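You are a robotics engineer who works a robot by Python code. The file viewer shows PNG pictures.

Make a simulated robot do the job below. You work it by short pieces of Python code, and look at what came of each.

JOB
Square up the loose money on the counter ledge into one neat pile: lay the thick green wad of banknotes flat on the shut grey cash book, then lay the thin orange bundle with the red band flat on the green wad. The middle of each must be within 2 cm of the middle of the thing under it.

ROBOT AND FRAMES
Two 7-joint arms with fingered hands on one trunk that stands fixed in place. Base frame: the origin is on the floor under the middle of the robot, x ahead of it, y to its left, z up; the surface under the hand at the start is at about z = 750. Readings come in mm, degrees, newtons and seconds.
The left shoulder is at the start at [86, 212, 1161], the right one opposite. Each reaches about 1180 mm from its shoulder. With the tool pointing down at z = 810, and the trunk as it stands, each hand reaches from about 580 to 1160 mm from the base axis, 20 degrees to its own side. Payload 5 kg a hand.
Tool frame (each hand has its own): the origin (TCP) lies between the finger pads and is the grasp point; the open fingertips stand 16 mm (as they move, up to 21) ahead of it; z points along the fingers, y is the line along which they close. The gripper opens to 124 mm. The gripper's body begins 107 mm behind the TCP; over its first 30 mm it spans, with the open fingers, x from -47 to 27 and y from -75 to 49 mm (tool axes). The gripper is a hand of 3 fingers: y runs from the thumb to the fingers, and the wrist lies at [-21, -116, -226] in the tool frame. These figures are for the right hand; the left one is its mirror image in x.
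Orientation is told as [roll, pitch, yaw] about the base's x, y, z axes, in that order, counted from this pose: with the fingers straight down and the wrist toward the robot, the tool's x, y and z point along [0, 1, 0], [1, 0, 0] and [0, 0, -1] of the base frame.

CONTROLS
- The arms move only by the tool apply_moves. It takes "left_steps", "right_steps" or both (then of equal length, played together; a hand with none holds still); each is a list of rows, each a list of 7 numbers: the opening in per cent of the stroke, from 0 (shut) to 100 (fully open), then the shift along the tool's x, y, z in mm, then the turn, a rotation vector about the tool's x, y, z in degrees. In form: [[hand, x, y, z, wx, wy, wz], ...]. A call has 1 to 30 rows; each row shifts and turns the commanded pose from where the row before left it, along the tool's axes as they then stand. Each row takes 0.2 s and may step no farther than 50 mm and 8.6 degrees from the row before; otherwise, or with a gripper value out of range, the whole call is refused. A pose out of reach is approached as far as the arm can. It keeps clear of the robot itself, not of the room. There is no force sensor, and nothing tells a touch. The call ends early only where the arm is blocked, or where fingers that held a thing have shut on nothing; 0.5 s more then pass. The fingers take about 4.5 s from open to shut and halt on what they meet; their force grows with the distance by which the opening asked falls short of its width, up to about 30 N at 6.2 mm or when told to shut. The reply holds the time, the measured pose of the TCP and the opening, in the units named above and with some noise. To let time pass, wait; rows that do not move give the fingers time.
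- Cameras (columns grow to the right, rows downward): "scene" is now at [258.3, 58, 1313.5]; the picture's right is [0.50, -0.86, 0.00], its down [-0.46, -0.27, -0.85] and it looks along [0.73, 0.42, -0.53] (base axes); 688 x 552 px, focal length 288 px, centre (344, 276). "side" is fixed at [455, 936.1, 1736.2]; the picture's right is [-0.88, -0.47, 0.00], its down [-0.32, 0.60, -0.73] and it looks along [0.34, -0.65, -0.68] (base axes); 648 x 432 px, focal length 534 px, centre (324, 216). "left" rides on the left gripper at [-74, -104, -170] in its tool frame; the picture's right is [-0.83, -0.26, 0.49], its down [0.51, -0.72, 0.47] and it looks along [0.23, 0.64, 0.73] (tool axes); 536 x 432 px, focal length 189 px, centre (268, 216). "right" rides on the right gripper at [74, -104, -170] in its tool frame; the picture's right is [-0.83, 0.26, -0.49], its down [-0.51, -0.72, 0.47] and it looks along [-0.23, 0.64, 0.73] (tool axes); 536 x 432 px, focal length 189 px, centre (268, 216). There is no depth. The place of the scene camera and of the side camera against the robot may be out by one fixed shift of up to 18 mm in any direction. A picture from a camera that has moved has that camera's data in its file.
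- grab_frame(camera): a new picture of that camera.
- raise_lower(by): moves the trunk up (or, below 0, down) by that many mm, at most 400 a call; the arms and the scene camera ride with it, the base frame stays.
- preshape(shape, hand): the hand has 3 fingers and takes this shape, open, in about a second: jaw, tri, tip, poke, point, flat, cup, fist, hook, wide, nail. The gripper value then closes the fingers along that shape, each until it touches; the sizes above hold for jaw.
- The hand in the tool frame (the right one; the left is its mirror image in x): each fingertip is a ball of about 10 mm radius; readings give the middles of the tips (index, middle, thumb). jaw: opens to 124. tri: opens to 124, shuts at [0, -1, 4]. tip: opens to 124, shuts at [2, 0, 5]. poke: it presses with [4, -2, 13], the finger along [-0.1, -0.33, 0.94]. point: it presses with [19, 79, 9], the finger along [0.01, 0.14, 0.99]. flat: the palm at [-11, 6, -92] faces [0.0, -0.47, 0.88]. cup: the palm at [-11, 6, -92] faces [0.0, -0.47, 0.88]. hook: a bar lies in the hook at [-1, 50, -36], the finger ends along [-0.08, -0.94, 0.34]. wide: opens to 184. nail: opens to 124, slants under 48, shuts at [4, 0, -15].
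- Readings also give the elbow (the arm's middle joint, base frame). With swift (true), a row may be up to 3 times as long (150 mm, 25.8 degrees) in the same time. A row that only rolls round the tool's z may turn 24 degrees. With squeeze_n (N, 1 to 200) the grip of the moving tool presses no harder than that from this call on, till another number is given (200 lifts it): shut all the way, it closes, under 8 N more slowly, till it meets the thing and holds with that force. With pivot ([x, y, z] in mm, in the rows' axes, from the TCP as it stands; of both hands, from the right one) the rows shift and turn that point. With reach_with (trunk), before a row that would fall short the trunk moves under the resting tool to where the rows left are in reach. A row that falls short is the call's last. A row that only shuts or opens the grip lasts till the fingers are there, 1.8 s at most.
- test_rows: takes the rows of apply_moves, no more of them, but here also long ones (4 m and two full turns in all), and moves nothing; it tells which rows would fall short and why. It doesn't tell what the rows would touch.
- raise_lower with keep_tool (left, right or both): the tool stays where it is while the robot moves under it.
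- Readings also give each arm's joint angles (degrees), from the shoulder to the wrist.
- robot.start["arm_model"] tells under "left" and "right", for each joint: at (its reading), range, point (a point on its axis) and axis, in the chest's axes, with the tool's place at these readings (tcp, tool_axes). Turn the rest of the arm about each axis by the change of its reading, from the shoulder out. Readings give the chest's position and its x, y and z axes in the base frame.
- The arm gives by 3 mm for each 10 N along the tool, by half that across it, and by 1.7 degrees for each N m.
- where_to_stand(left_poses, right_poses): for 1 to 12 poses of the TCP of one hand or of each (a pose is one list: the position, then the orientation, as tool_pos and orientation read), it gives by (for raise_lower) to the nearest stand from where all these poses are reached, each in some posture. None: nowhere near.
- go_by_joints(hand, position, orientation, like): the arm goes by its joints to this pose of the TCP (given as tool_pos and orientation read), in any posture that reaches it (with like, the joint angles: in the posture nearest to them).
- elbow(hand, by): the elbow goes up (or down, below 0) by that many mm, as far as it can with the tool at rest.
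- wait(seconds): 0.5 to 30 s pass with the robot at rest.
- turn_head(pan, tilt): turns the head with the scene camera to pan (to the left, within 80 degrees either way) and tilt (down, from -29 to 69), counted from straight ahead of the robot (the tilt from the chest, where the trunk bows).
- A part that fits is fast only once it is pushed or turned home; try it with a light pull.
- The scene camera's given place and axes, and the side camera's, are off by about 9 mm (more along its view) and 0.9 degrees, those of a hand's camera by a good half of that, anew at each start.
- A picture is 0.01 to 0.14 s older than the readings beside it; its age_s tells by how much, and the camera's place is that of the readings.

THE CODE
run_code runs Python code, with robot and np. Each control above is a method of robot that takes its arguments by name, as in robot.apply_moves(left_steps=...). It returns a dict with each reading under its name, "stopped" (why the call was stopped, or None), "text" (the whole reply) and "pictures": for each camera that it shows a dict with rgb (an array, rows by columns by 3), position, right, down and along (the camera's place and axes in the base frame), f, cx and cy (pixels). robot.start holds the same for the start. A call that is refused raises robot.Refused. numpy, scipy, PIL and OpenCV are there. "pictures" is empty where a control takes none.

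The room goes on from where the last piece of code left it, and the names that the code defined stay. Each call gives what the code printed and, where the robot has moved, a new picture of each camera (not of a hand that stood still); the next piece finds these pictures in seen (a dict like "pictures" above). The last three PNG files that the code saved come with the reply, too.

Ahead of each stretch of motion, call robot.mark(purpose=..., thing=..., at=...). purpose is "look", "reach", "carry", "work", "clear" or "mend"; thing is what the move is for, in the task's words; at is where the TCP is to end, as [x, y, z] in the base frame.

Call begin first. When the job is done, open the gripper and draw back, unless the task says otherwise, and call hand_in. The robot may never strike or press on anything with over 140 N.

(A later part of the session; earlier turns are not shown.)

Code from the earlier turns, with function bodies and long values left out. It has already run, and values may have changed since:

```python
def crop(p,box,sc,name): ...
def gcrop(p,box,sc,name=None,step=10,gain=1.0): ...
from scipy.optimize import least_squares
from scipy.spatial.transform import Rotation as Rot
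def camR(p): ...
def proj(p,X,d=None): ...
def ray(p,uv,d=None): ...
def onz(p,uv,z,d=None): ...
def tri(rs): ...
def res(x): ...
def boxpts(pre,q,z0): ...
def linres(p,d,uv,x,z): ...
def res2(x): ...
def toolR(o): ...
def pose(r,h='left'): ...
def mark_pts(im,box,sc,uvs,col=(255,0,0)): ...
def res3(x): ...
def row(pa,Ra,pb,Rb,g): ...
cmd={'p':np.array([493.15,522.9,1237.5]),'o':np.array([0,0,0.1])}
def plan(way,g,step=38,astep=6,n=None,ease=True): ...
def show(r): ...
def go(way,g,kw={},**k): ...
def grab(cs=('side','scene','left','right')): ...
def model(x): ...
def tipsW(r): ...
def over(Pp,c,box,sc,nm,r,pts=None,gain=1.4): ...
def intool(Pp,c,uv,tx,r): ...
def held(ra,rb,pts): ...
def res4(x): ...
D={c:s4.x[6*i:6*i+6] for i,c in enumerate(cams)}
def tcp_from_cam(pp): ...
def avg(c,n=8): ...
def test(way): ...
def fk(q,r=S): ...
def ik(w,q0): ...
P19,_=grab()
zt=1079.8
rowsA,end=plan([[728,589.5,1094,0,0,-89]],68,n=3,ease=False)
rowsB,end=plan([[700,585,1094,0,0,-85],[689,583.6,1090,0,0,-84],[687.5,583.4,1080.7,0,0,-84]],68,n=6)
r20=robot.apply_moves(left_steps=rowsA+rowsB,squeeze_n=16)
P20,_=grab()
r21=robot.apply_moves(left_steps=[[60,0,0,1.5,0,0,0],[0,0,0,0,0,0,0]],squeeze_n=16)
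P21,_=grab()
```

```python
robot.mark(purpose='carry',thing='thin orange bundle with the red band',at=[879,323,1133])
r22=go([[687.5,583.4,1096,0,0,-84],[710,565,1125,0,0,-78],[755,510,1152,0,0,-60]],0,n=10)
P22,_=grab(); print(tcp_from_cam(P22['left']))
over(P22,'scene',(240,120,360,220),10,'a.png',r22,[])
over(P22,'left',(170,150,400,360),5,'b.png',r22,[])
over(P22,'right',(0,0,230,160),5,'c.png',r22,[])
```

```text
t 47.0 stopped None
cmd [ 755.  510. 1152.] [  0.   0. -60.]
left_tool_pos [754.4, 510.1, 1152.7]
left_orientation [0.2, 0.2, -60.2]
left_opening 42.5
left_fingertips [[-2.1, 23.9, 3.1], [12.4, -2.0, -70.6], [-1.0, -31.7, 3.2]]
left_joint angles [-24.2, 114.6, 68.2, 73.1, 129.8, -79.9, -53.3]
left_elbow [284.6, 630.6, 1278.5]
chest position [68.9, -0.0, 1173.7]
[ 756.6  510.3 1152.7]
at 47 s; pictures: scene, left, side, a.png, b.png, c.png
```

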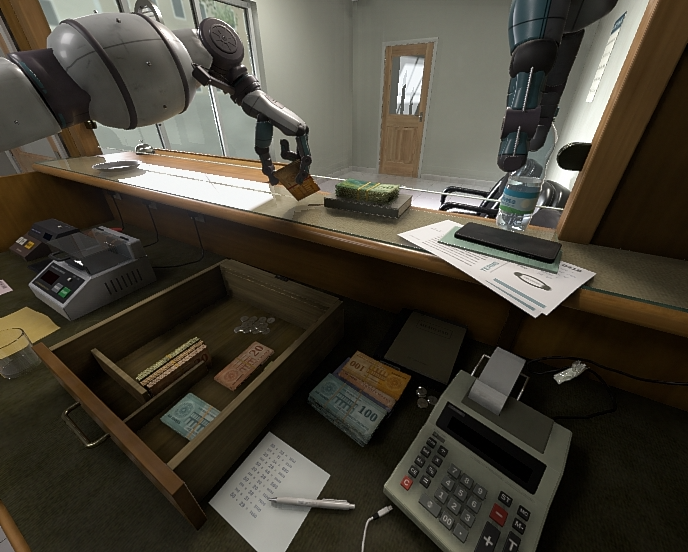

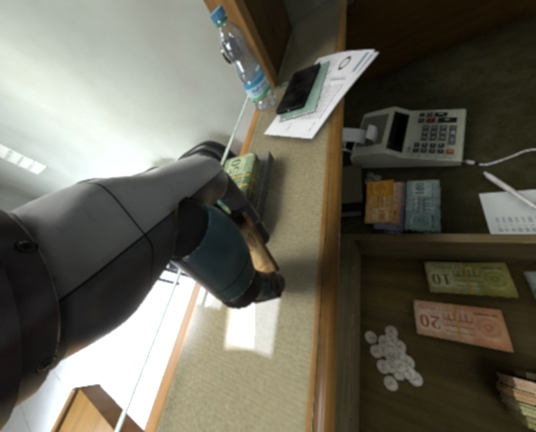

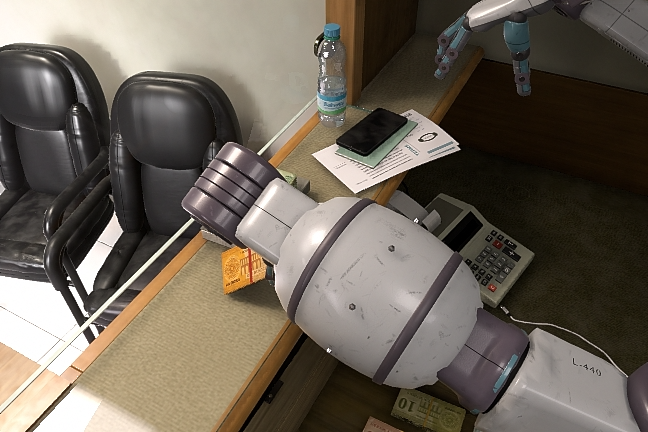

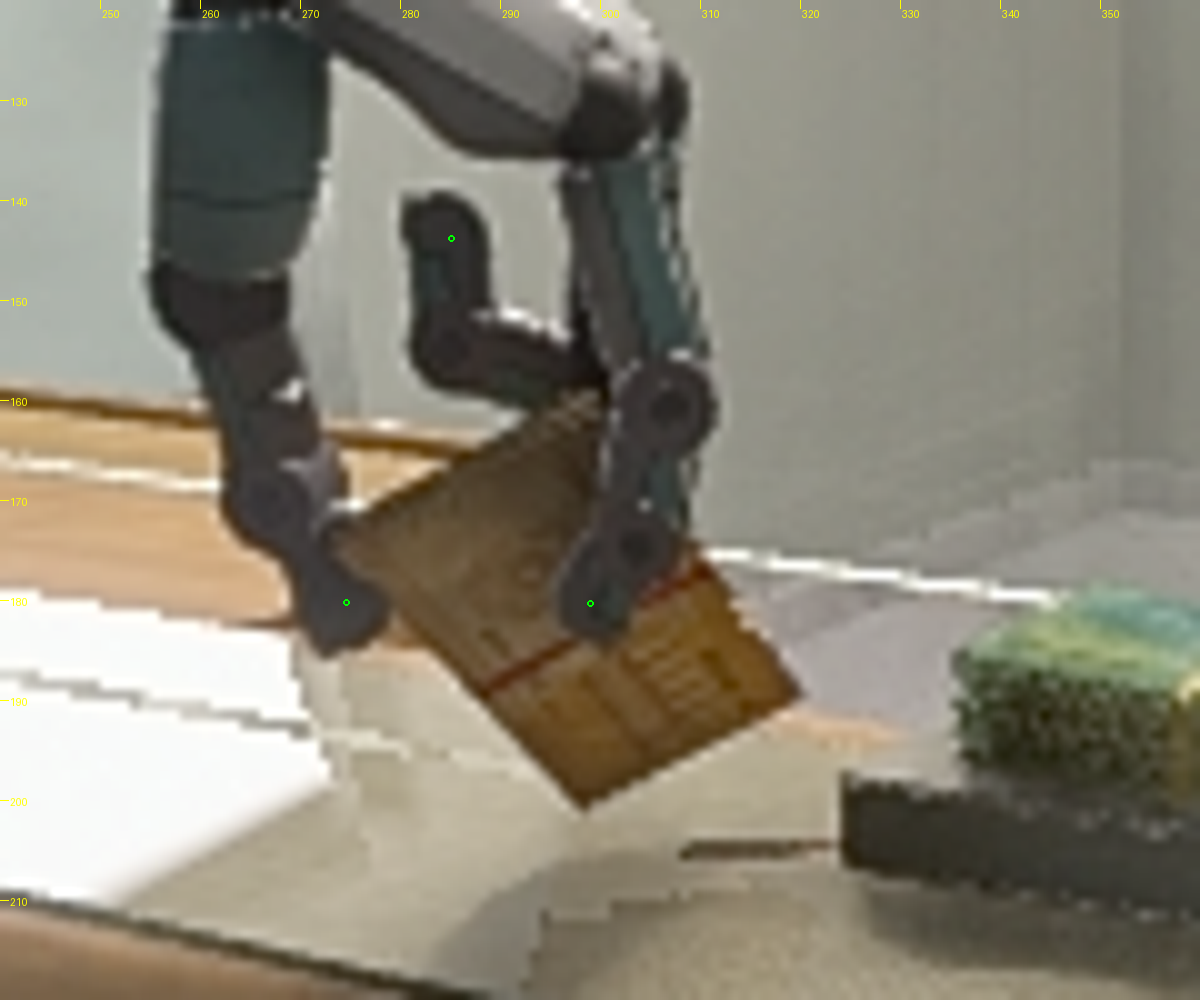

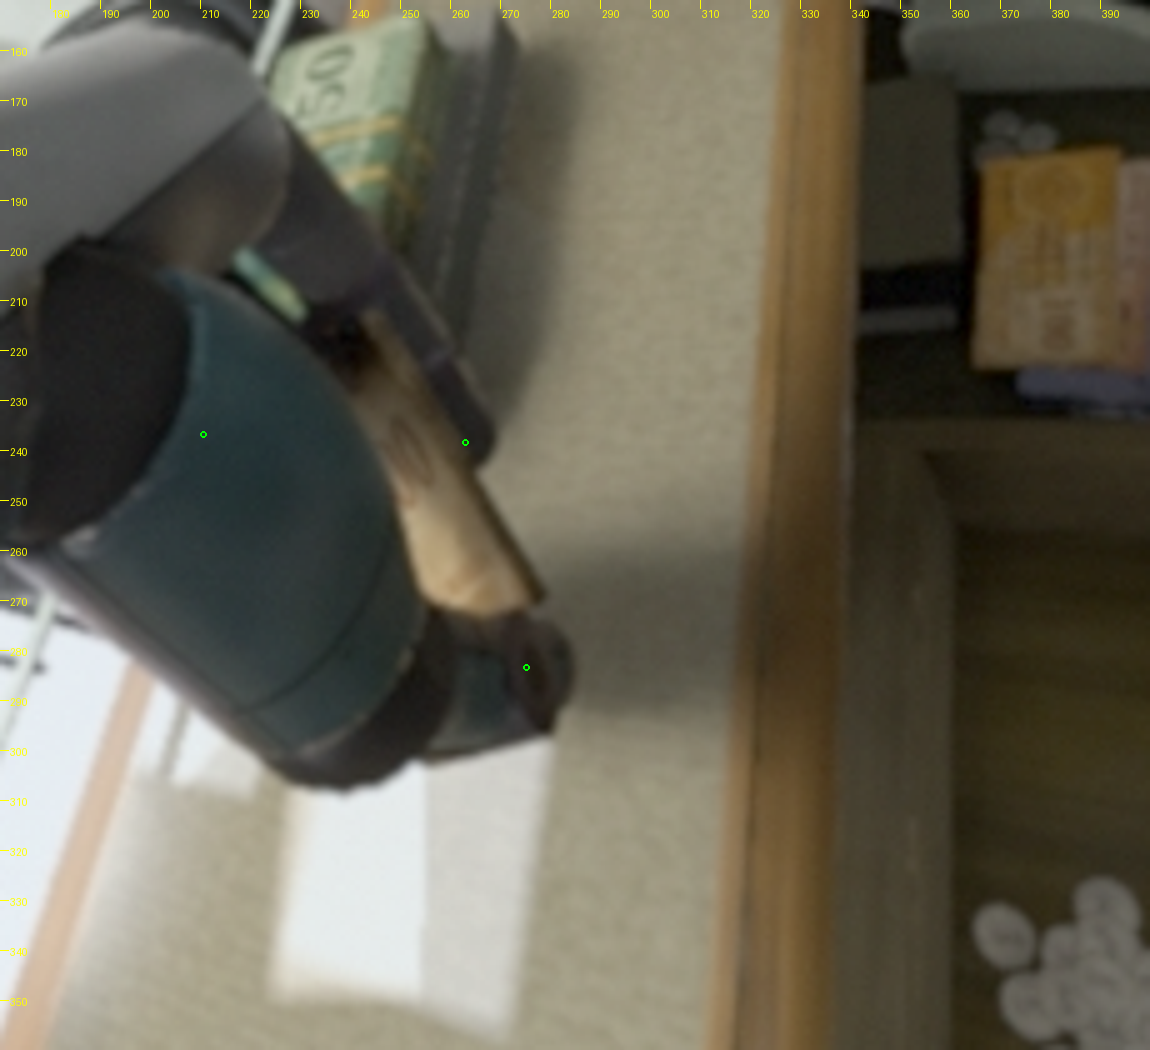

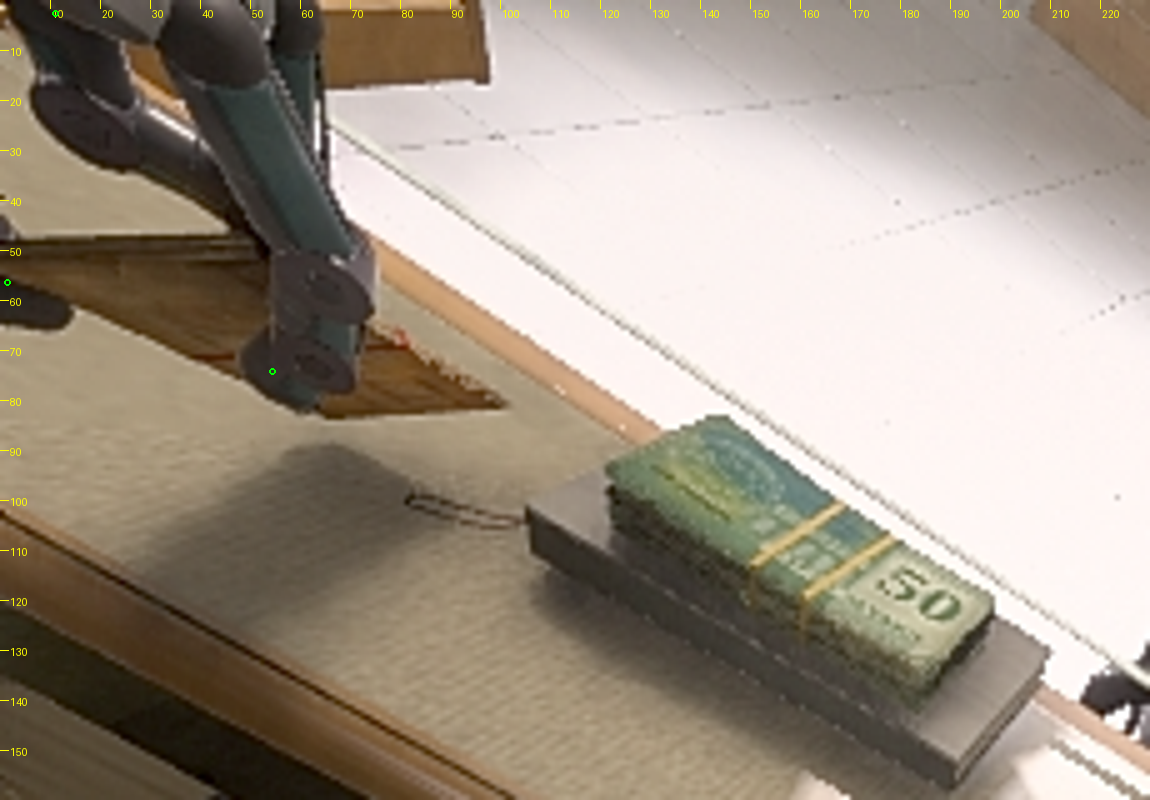

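```python
gcrop(P22['side'],(200,225,300,315),10,'a.png',gain=1.3)
Lb,Wb,Hb=139.,66.5,4.
def bpts(x):
    Rm=Rot.from_rotvec(np.radians(x[3:6])).as_matrix(); o={}
    for n,(i,j) in dict(FL=(1,1),FR=(1,-1),NL=(-1,1),NR=(-1,-1),bL=(0.01,1),bR=(0.01,-1)).items():
        o[n]=x[:3]+Rm@np.array([i*Lb/2,j*Wb/2,Hb/2]); o[n+'b']=x[:3]+Rm@np.array([i*Lb/2,j*Wb/2,-Hb/2])
    return o
def fitb(Pp,ob,x0):
    f=lambda x: np.concatenate([proj(Pp[c],bpts(x)[n],D[c])-uv for c,n,uv in ob])
    s=least_squares(f,x0); print('res',s.fun); return s.x
ob=[('scene','NLb',(273.2,173.3)),('scene','FLb',(298.3,201.2)),('scene','FRb',(320.4,189.3)),('scene','bLb',(288.3,189.3)),('scene','bRb',(310.8,176.5)),
('right','FLb',(64,83.5)),('right','FRb',(102,81)),('right','bLb',(38,71.3)),('right','bRb',(80.5,68.5)),('side','FL',(223,295)),('side','FR',(222,251)),('left','NL',(277,271))]
xb=fitb(P22,ob,np.array([790,540,1140,-30,30,30.]))
print(xb); Rb=Rot.from_rotvec(np.radians(xb[3:])).as_matrix(); print(np.round(Rb,3).tolist())
p,R=pose(r22)
for n,v in bpts(xb).items(): print(n,v,R.T@(v-p))
print(np.round(R.T@Rb,3).tolist())
```

```text
res [ 0.5  1.2  0.2 -0.4  0.3  0.2 -0.9 -0.2  0.8 -0.1  1.6 -0.5 -0.3 -0.1 -0.9 -1.   0.4 -0.2  1.2 -1.2 -0.3  2.   0.1  0.1]
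[ 795.9  514.2 1136.   -36.4   35.8   23.3]
[[0.744, -0.527, 0.41], [0.161, 0.737, 0.656], [-0.648, -0.422, 0.634]]
FL [ 830.9  551.2 1078.2] [86.6  2.6 74.8]
FLb [ 829.3  548.6 1075.7] [83.9  4.1 77.3]
FR [ 866.   502.2 1106.3] [92.8 62.5 46.5]
FRb [ 864.4  499.6 1103.7] [90. 64. 49.]
NL [ 727.5  528.8 1168.3] [-14.  -29.7 -15.5]
NLb [ 725.8  526.2 1165.8] [-16.7 -28.2 -13. ]
NR [ 762.5  479.8 1196.4] [ -7.8  30.2 -43.8]
NRb [ 760.9  477.2 1193.8] [-10.6  31.7 -41.3]
bL [ 779.7  540.1 1122.8] [ 36.8 -13.4  30.1]
bLb [ 778.1  537.5 1120.3] [ 34.1 -11.9  32.6]
bR [ 814.8  491.1 1150.9] [43.  46.5  1.8]
bRb [ 813.2  488.5 1148.3] [40.2 48.   4.3]
[[0.724, -0.093, 0.684], [0.232, -0.9, -0.368], [0.65, 0.425, -0.63]]
at 47 s; pictures: a.png
```

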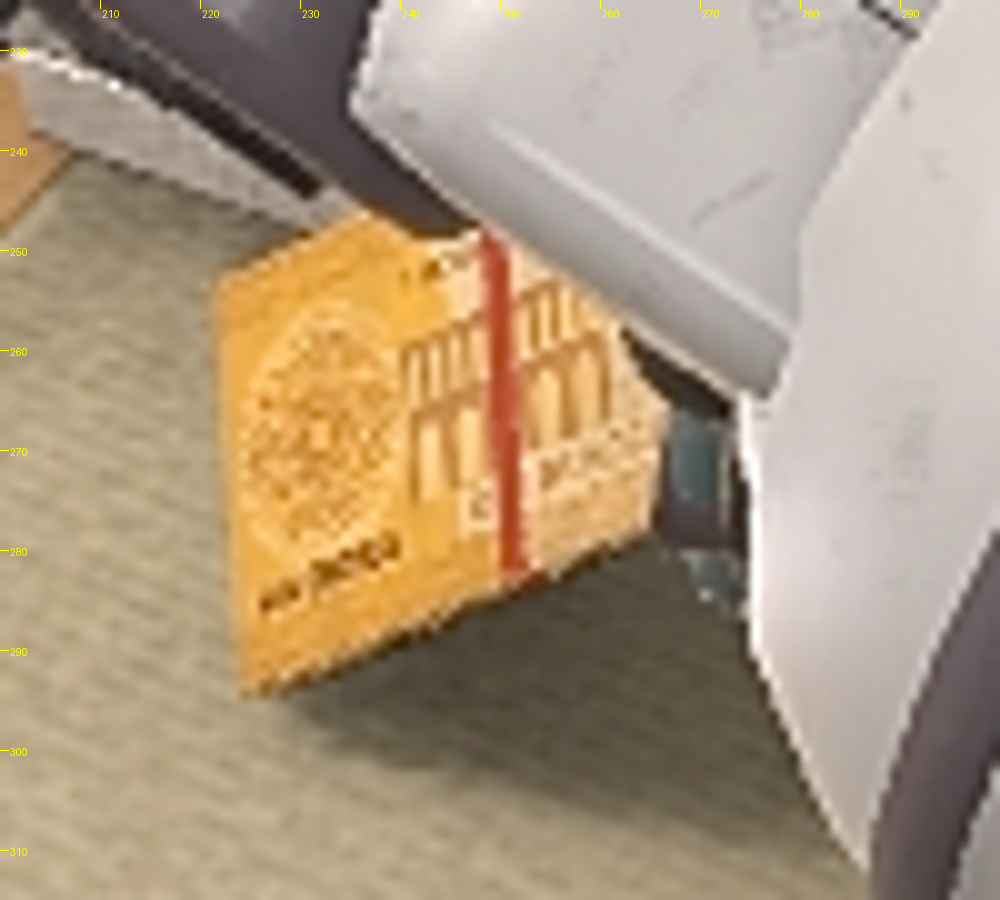

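```python
robot.mark(purpose='mend',thing='thin orange bundle with the red band',at=[680,516,1082])
way=[[722,513,1126,0,0,-72],[692,515,1099,0,0,-82],[680,516,1081.5,0,0,-86]]
print(test(way))
r23=go(way,0,kw=dict(squeeze_n=10),n=11)
P23,_=grab(); print(tcp_from_cam(P23['left']))
over(P23,'scene',(220,160,340,250),10,'a.png',r23,[])
over(P23,'left',(170,150,400,360),5,'b.png',r23,[])
over(P23,'right',(0,20,160,180),6,'c.png',r23,[])
```

```text
every row is in reach
left fingertips at the last pose, as now bent (base frame): [[680.0, 492.0, 1079.0], [692.0, 520.0, 1153.0], [677.0, 548.0, 1079.0]]
t 49.7 stopped None
cmd [ 680.   516.  1081.5] [  0.   0. -86.]
left_tool_pos [678.9, 515.6, 1083.5]
left_orientation [0.5, 0.0, -86.1]
left_opening 45.0
left_fingertips [[-1.7, 32.3, 4.9], [13.2, -3.5, -72.1], [0.3, -32.8, 4.5]]
left_joint angles [-27.8, 108.9, 67.9, 79.7, 134.2, -89.4, -76.6]
left_elbow [253.8, 652.2, 1241.5]
chest position [68.8, -0.2, 1173.7]
[ 681.8  515.2 1083.2]
at 50 s; pictures: scene, left, side, a.png, b.png, c.png
```

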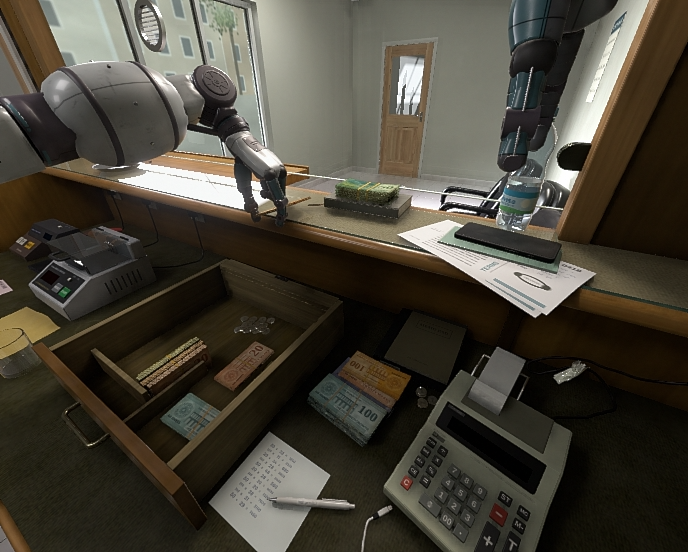

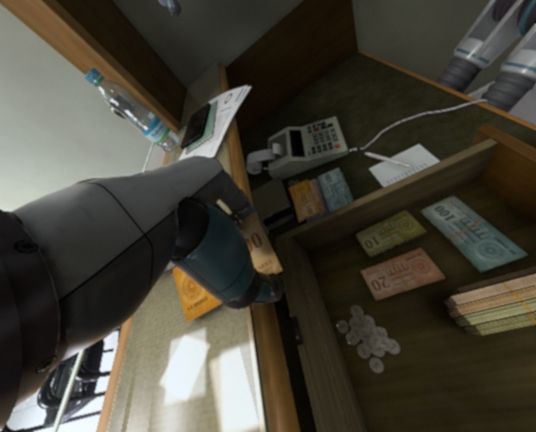

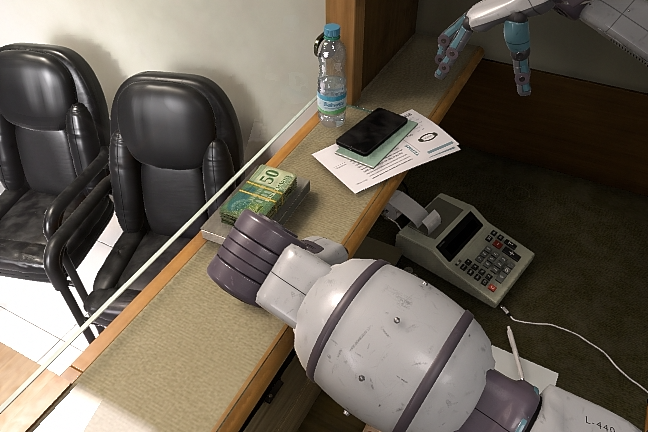

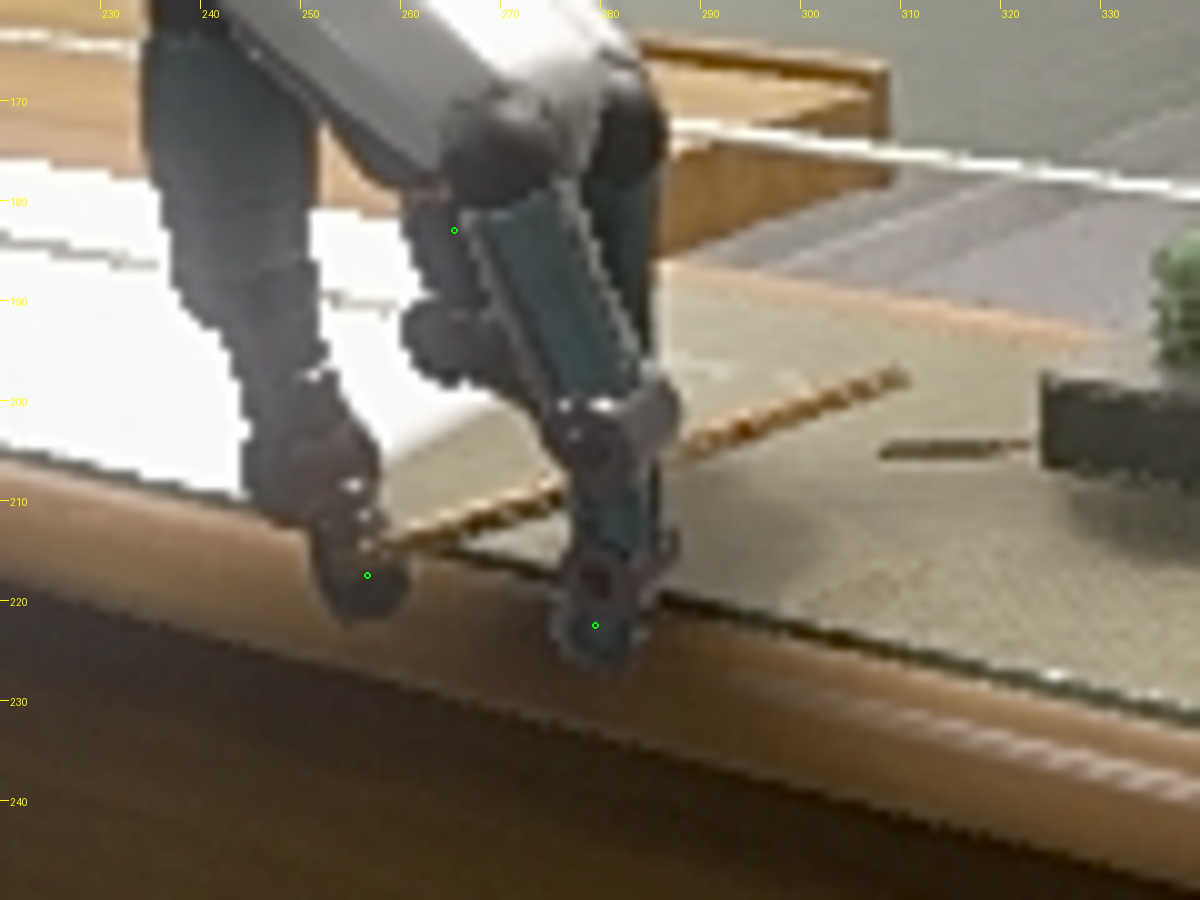

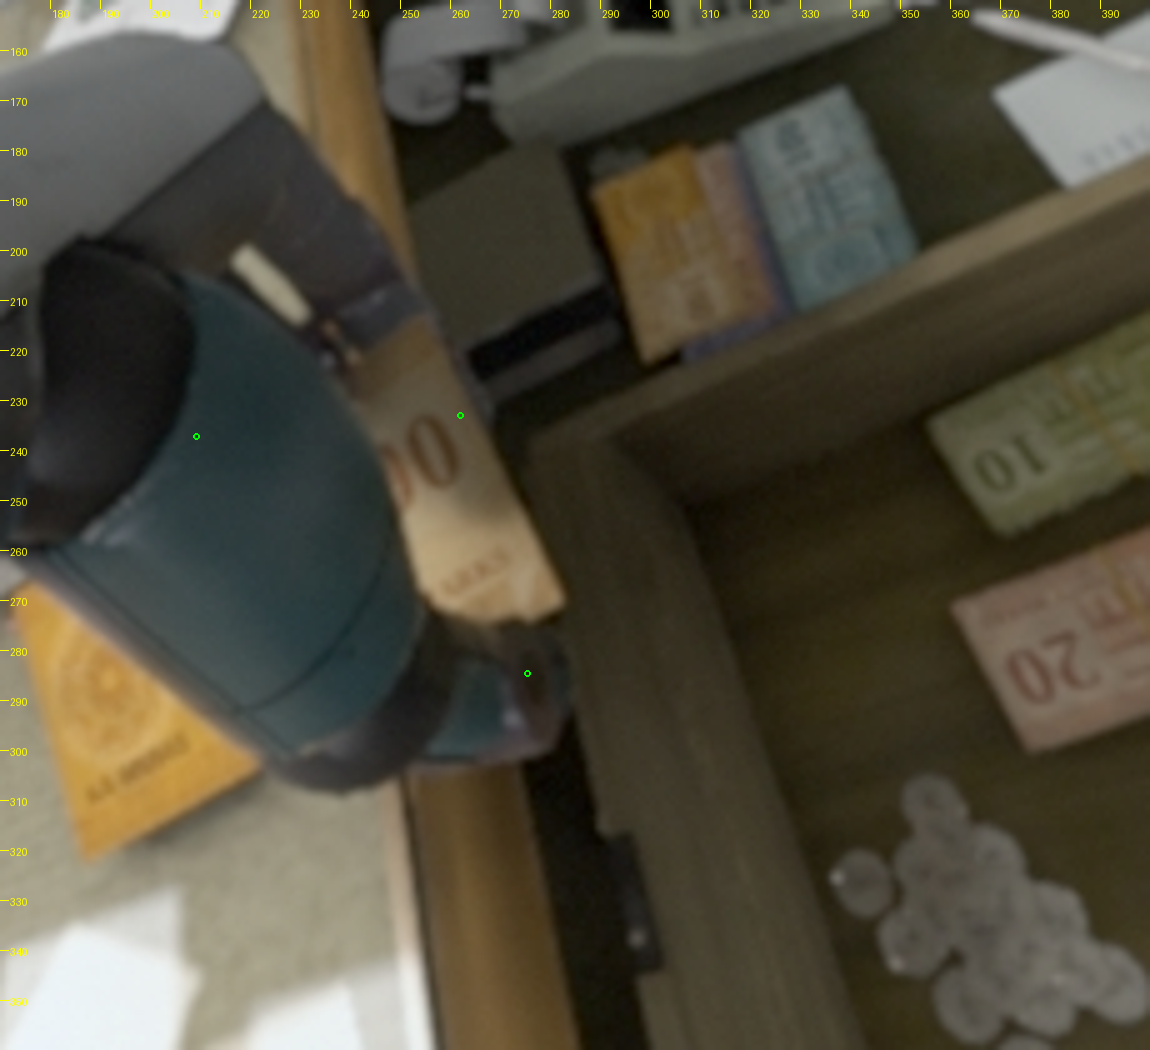

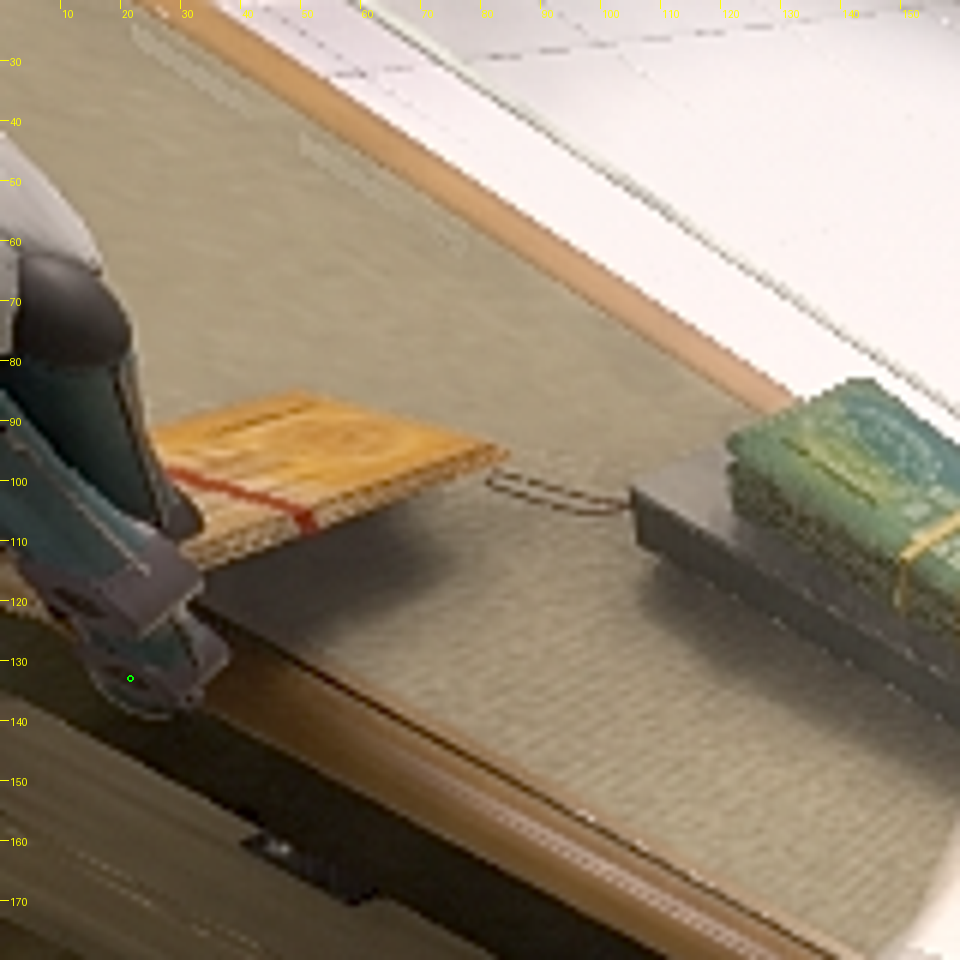

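```python
ob=[('scene','FR',(310,196.7)),('scene','bR',(293.8,202)),('scene','NL',(255.7,214.2)),
('right','FL',(50,85)),('right','FR',(84,94.5)),('right','bR',(51,105)),('left','NL',(283.3,270.5)),('left','NR',(255.3,213)),('left','FL',(186.8,322.3))]
xb=fitb(P23,ob,np.array([728,516,1093,-25,3,4.]))
print(xb); p,R=pose(r23)
for n,v in bpts(xb).items(): print(n,v,R.T@(v-p))
print(onz(P23['left'],(254,340),1076,D['left']))
```

```text
res [ 1.2  0.1  1.   0.6 -2.6  1.6  0.4  0.3 -0.5 -0.3 -0.7  0.3 -0.7 -0.4 -0.4 -0.1 -0.3  0.4]
[ 733.6  514.1 1093.5  -20.3    3.7    4.1]
FL [ 800.2  549.9 1078.7] [123.3 -26.    5.9]
FLb [ 800.   548.6 1074.9] [123.  -24.6   9.6]
FR [ 805.6  487.7 1101.5] [124.6  36.4 -17. ]
FRb [ 805.4  486.3 1097.8] [124.3  37.8 -13.2]
NL [ 661.8  541.8 1089.2] [-15.2 -27.3  -5.8]
NLb [ 661.6  540.4 1085.4] [-15.5 -25.9  -2.1]
NR [ 667.2  479.6 1112.1] [-13.9  35.2 -28.7]
NRb [ 667.   478.2 1108.3] [-14.2  36.5 -24.9]
bL [ 731.7  545.9 1083.9] [ 54.7 -26.6   0.1]
bLb [ 731.5  544.5 1080.1] [ 54.4 -25.3   3.8]
bR [ 737.1  483.7 1106.7] [ 56.1  35.8 -22.8]
bRb [ 736.9  482.3 1103. ] [ 55.8  37.2 -19. ]
[ 712.4  587.8 1076. ]
at 50 s; pictures: none, as the robot has not moved
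```

```python
rows,end=plan([[674,515.6,1076.5,0,0,-86]],0,n=2,ease=False)
rows+=[[71,0,0,0,0,0,0]]
r24=robot.apply_moves(left_steps=rows); cmd['p'],cmd['o']=end[:3].copy(),end[3:].copy(); show(r24)
P24,_=grab(); print(tcp_from_cam(P24['left'])); print(tipsW(r24))
over(P24,'scene',(220,160,340,250),10,'a.png',r24,[])
over(P24,'left',(150,170,330,350),6,'b.png',r24,[])
over(P24,'right',(0,60,120,180),8,'c.png',r24,[])
```

```text
t 51.6 stopped None
cmd [ 674.   515.6 1076.5] [  0.   0. -86.]
left_tool_pos [673.5, 516.3, 1077.2]
left_orientation [0.0, -0.1, -86.3]
left_opening 86.7
left_fingertips [[0.5, 54.5, 5.7], [14.0, -5.2, -56.9], [0.9, -54.2, 4.3]]
left_joint angles [-27.8, 108.2, 67.6, 80.7, 134.1, -89.2, -76.4]
left_elbow [248.9, 654.4, 1238.7]
chest position [69.0, -0.1, 1173.7]
[ 674.8  515.6 1077. ]
[[ 677.5  461.9 1071.6]
 [ 687.1  522.5 1134.1]
 [ 670.9  570.4 1072.8]]
at 52 s; pictures: scene, left, side, a.png, b.png, c.png
```

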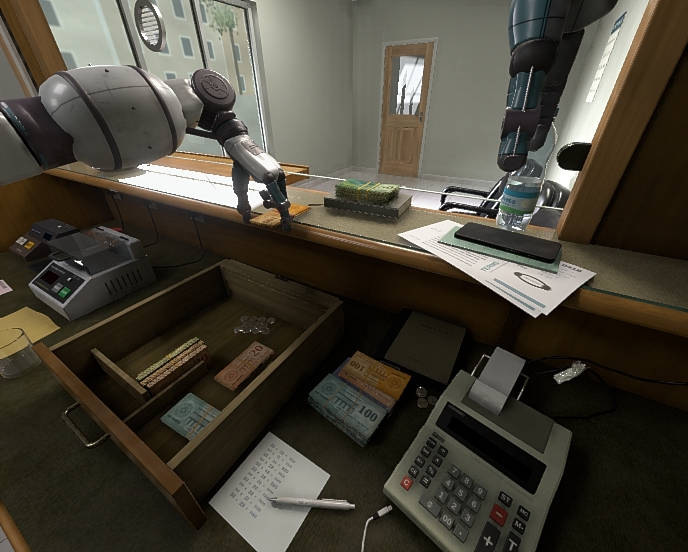

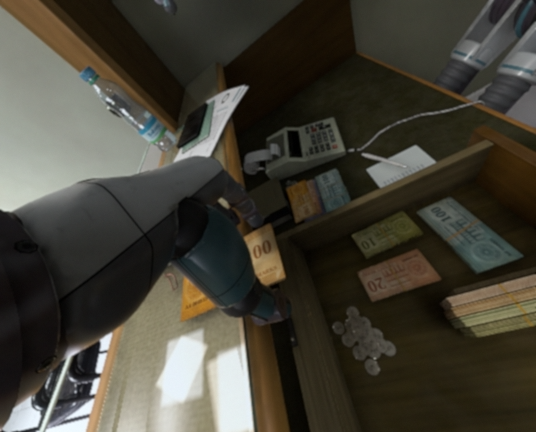

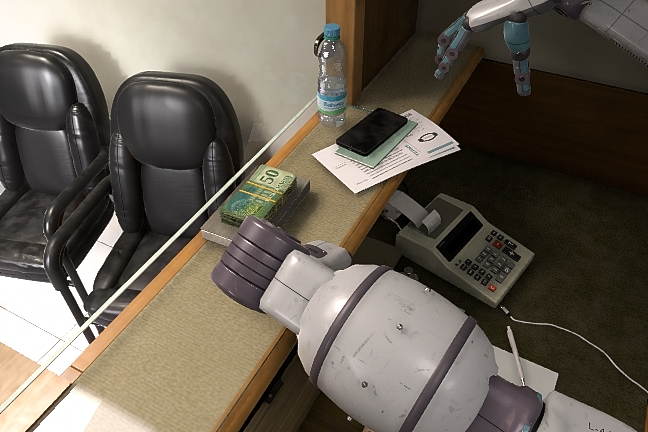

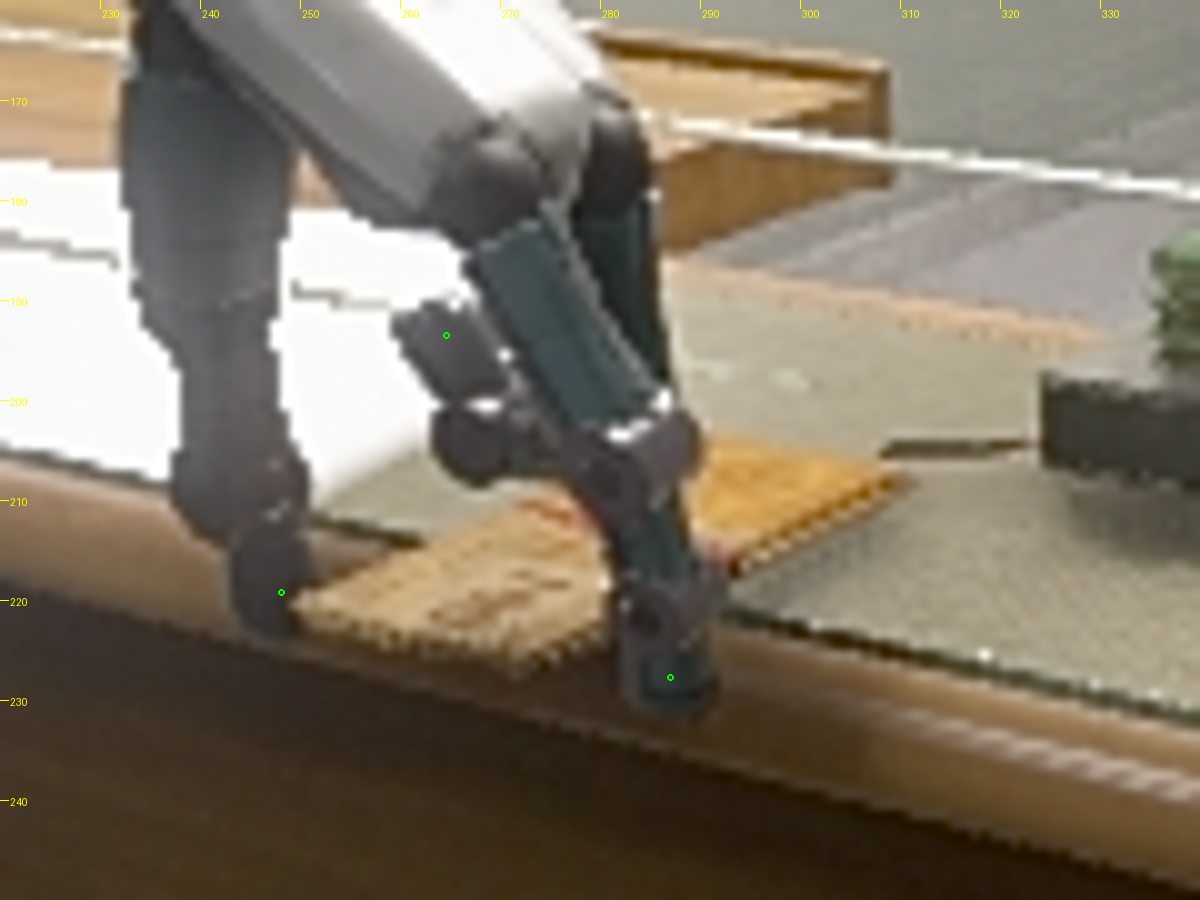

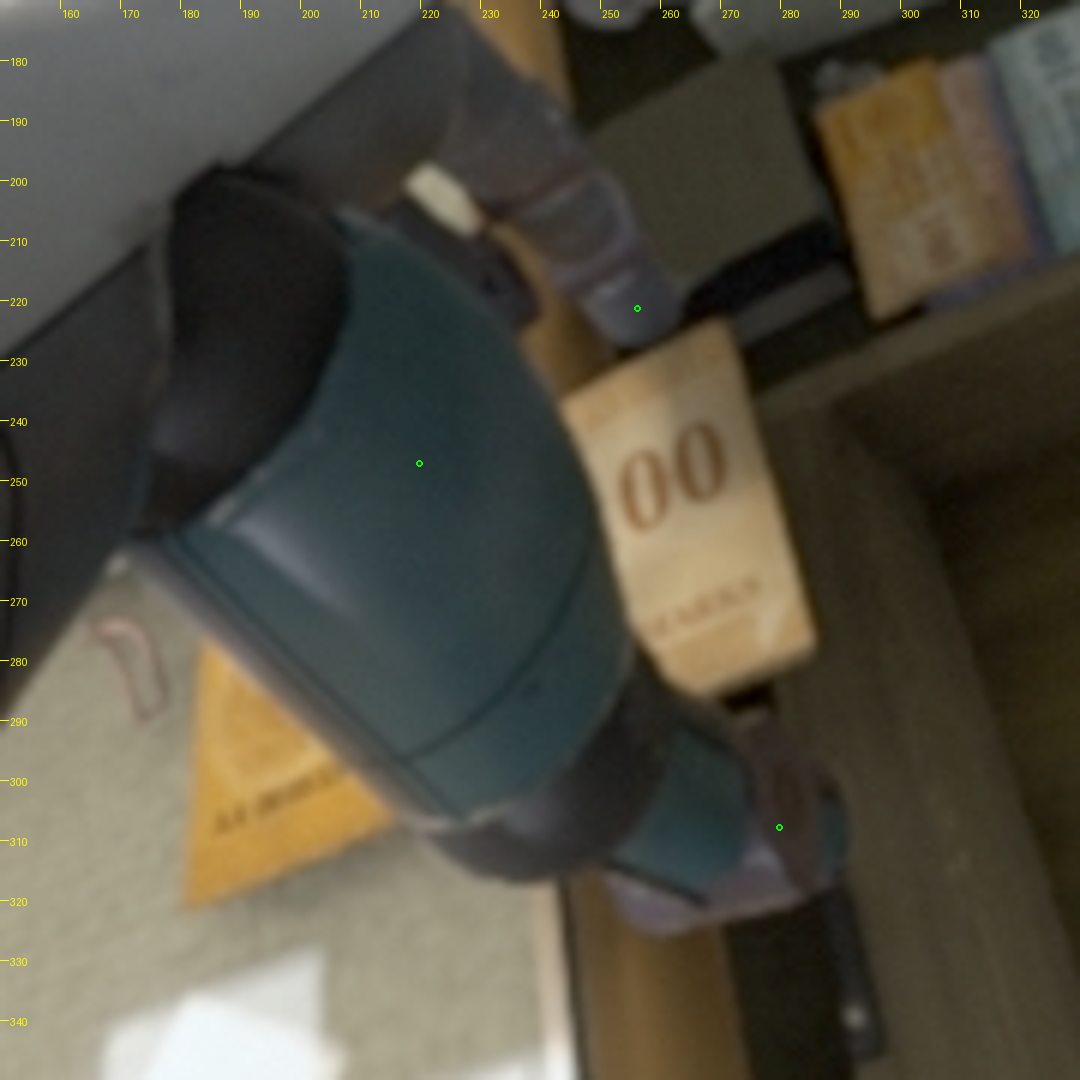

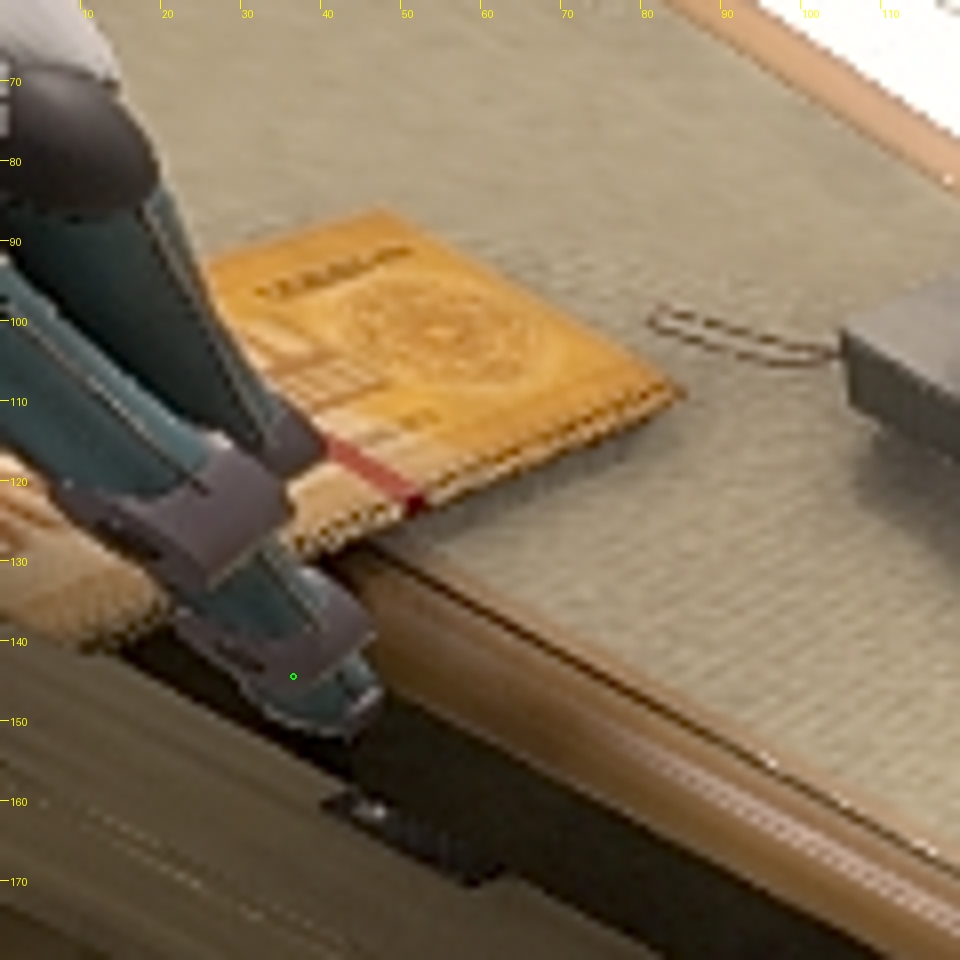

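```python
ob=[('scene','FR',(310,206.7)),('scene','NL',(249,219.7)),('scene','NR',(271.5,225.5)),('scene','bL',(272,210.3)),
('right','FL',(47,86)),('right','FR',(83.8,107.5)),('right','bR',(51.8,122)),('right','NR',(11.5,139.8)),('left','NL',(286.3,277.5)),('left','NR',(270.8,222.5)),('left','FL',(180.5,321.8))]
xb=fitb(P24,ob,np.array([728,516,1078,0,0,4.]))
print(xb); p,R=pose(r24)
for n,v in bpts(xb).items():
    if not n.endswith('b'): print(n,v,R.T@(v-p))
for n,uv in (('NL',(286.3,277.5)),('NR',(270.8,222.5)),('FL',(180.5,321.8)),('R',(243.5,236.3))): print(n,onz(P24['left'],uv,1080.5,D['left']))
# thickness from the band's side in the right camera
X_=bpts(xb)['bR']; print(proj(P24['right'],X_,D['right']),proj(P24['right'],X_-[0,0,4],D['right']))
```

```text
res [ 0.9  0.3  1.2  1.2  2.1  0.9 -0.5  0.8  0.3 -0.3  0.2 -0.2 -0.3 -0.2 -3.   1.  -0.9 -1.2 -0.8  0.9 -0.2  0.7]
[ 725.9  515.3 1076.7    0.3   -0.4    1.4]
FL [ 794.5  550.2 1079.3] [123.  -26.   -2.2]
FR [ 796.1  483.7 1079. ] [120.3  40.4  -1.7]
NL [ 655.6  546.9 1078.5] [-15.9 -31.7  -1.3]
NR [ 657.2  480.4 1078.1] [-18.6  34.8  -0.8]
bL [ 725.7  548.6 1078.9] [ 54.2 -28.8  -1.8]
bR [ 727.3  482.1 1078.6] [51.5 37.6 -1.3]
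NL [ 654.2  549.1 1080.5]
NR [ 655.1  481.6 1080.5]
FL [ 793.   550.  1080.5]
R [ 694.3  481.2 1080.5]
[ 51.5 121.8] [ 52.2 123.6]
at 52 s; pictures: none, as the robot has not moved
```

```python
robot.mark(purpose='reach',thing='thin orange bundle with the red band',at=[691,515,1082])
rows,end=plan([[680,515.4,1081,0,0,-87],[690.5,515.2,1082,0,0,-88.8]],[70,62],n=4)
rows+=[[0,0,0,0,0,0,0]]
r25=robot.apply_moves(left_steps=rows,squeeze_n=6); cmd['p'],cmd['o']=end[:3].copy(),end[3:].copy(); show(r25)
P25,_=grab(('left','scene')); print(tcp_from_cam(P25['left'])); print(tipsW(r25))
over(P25,'scene',(220,160,340,250),10,'a.png',r25,[])
over(P25,'left',(150,170,330,350),6,'b.png',r25,[])
```

```text
t 54.0 stopped None
cmd [ 690.5  515.2 1082. ] [  0.    0.  -88.8]
left_tool_pos [690.4, 514.7, 1083.7]
left_orientation [0.0, -0.1, -88.5]
left_opening 61.2
left_fingertips [[-0.2, 40.2, 4.7], [12.9, -4.9, -63.4], [-0.2, -42.3, 3.9]]
left_joint angles [-28.7, 111.1, 67.6, 76.8, 135.4, -90.9, -79.5]
left_elbow [271.9, 646.3, 1245.6]
chest position [68.9, -0.2, 1173.7]
[ 692.   514.3 1081.8]
[[ 691.3  474.5 1079.1]
 [ 703.2  520.  1147.1]
 [ 689.1  557.  1079.7]]
at 54 s; pictures: scene, left, side, a.png, b.png
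```

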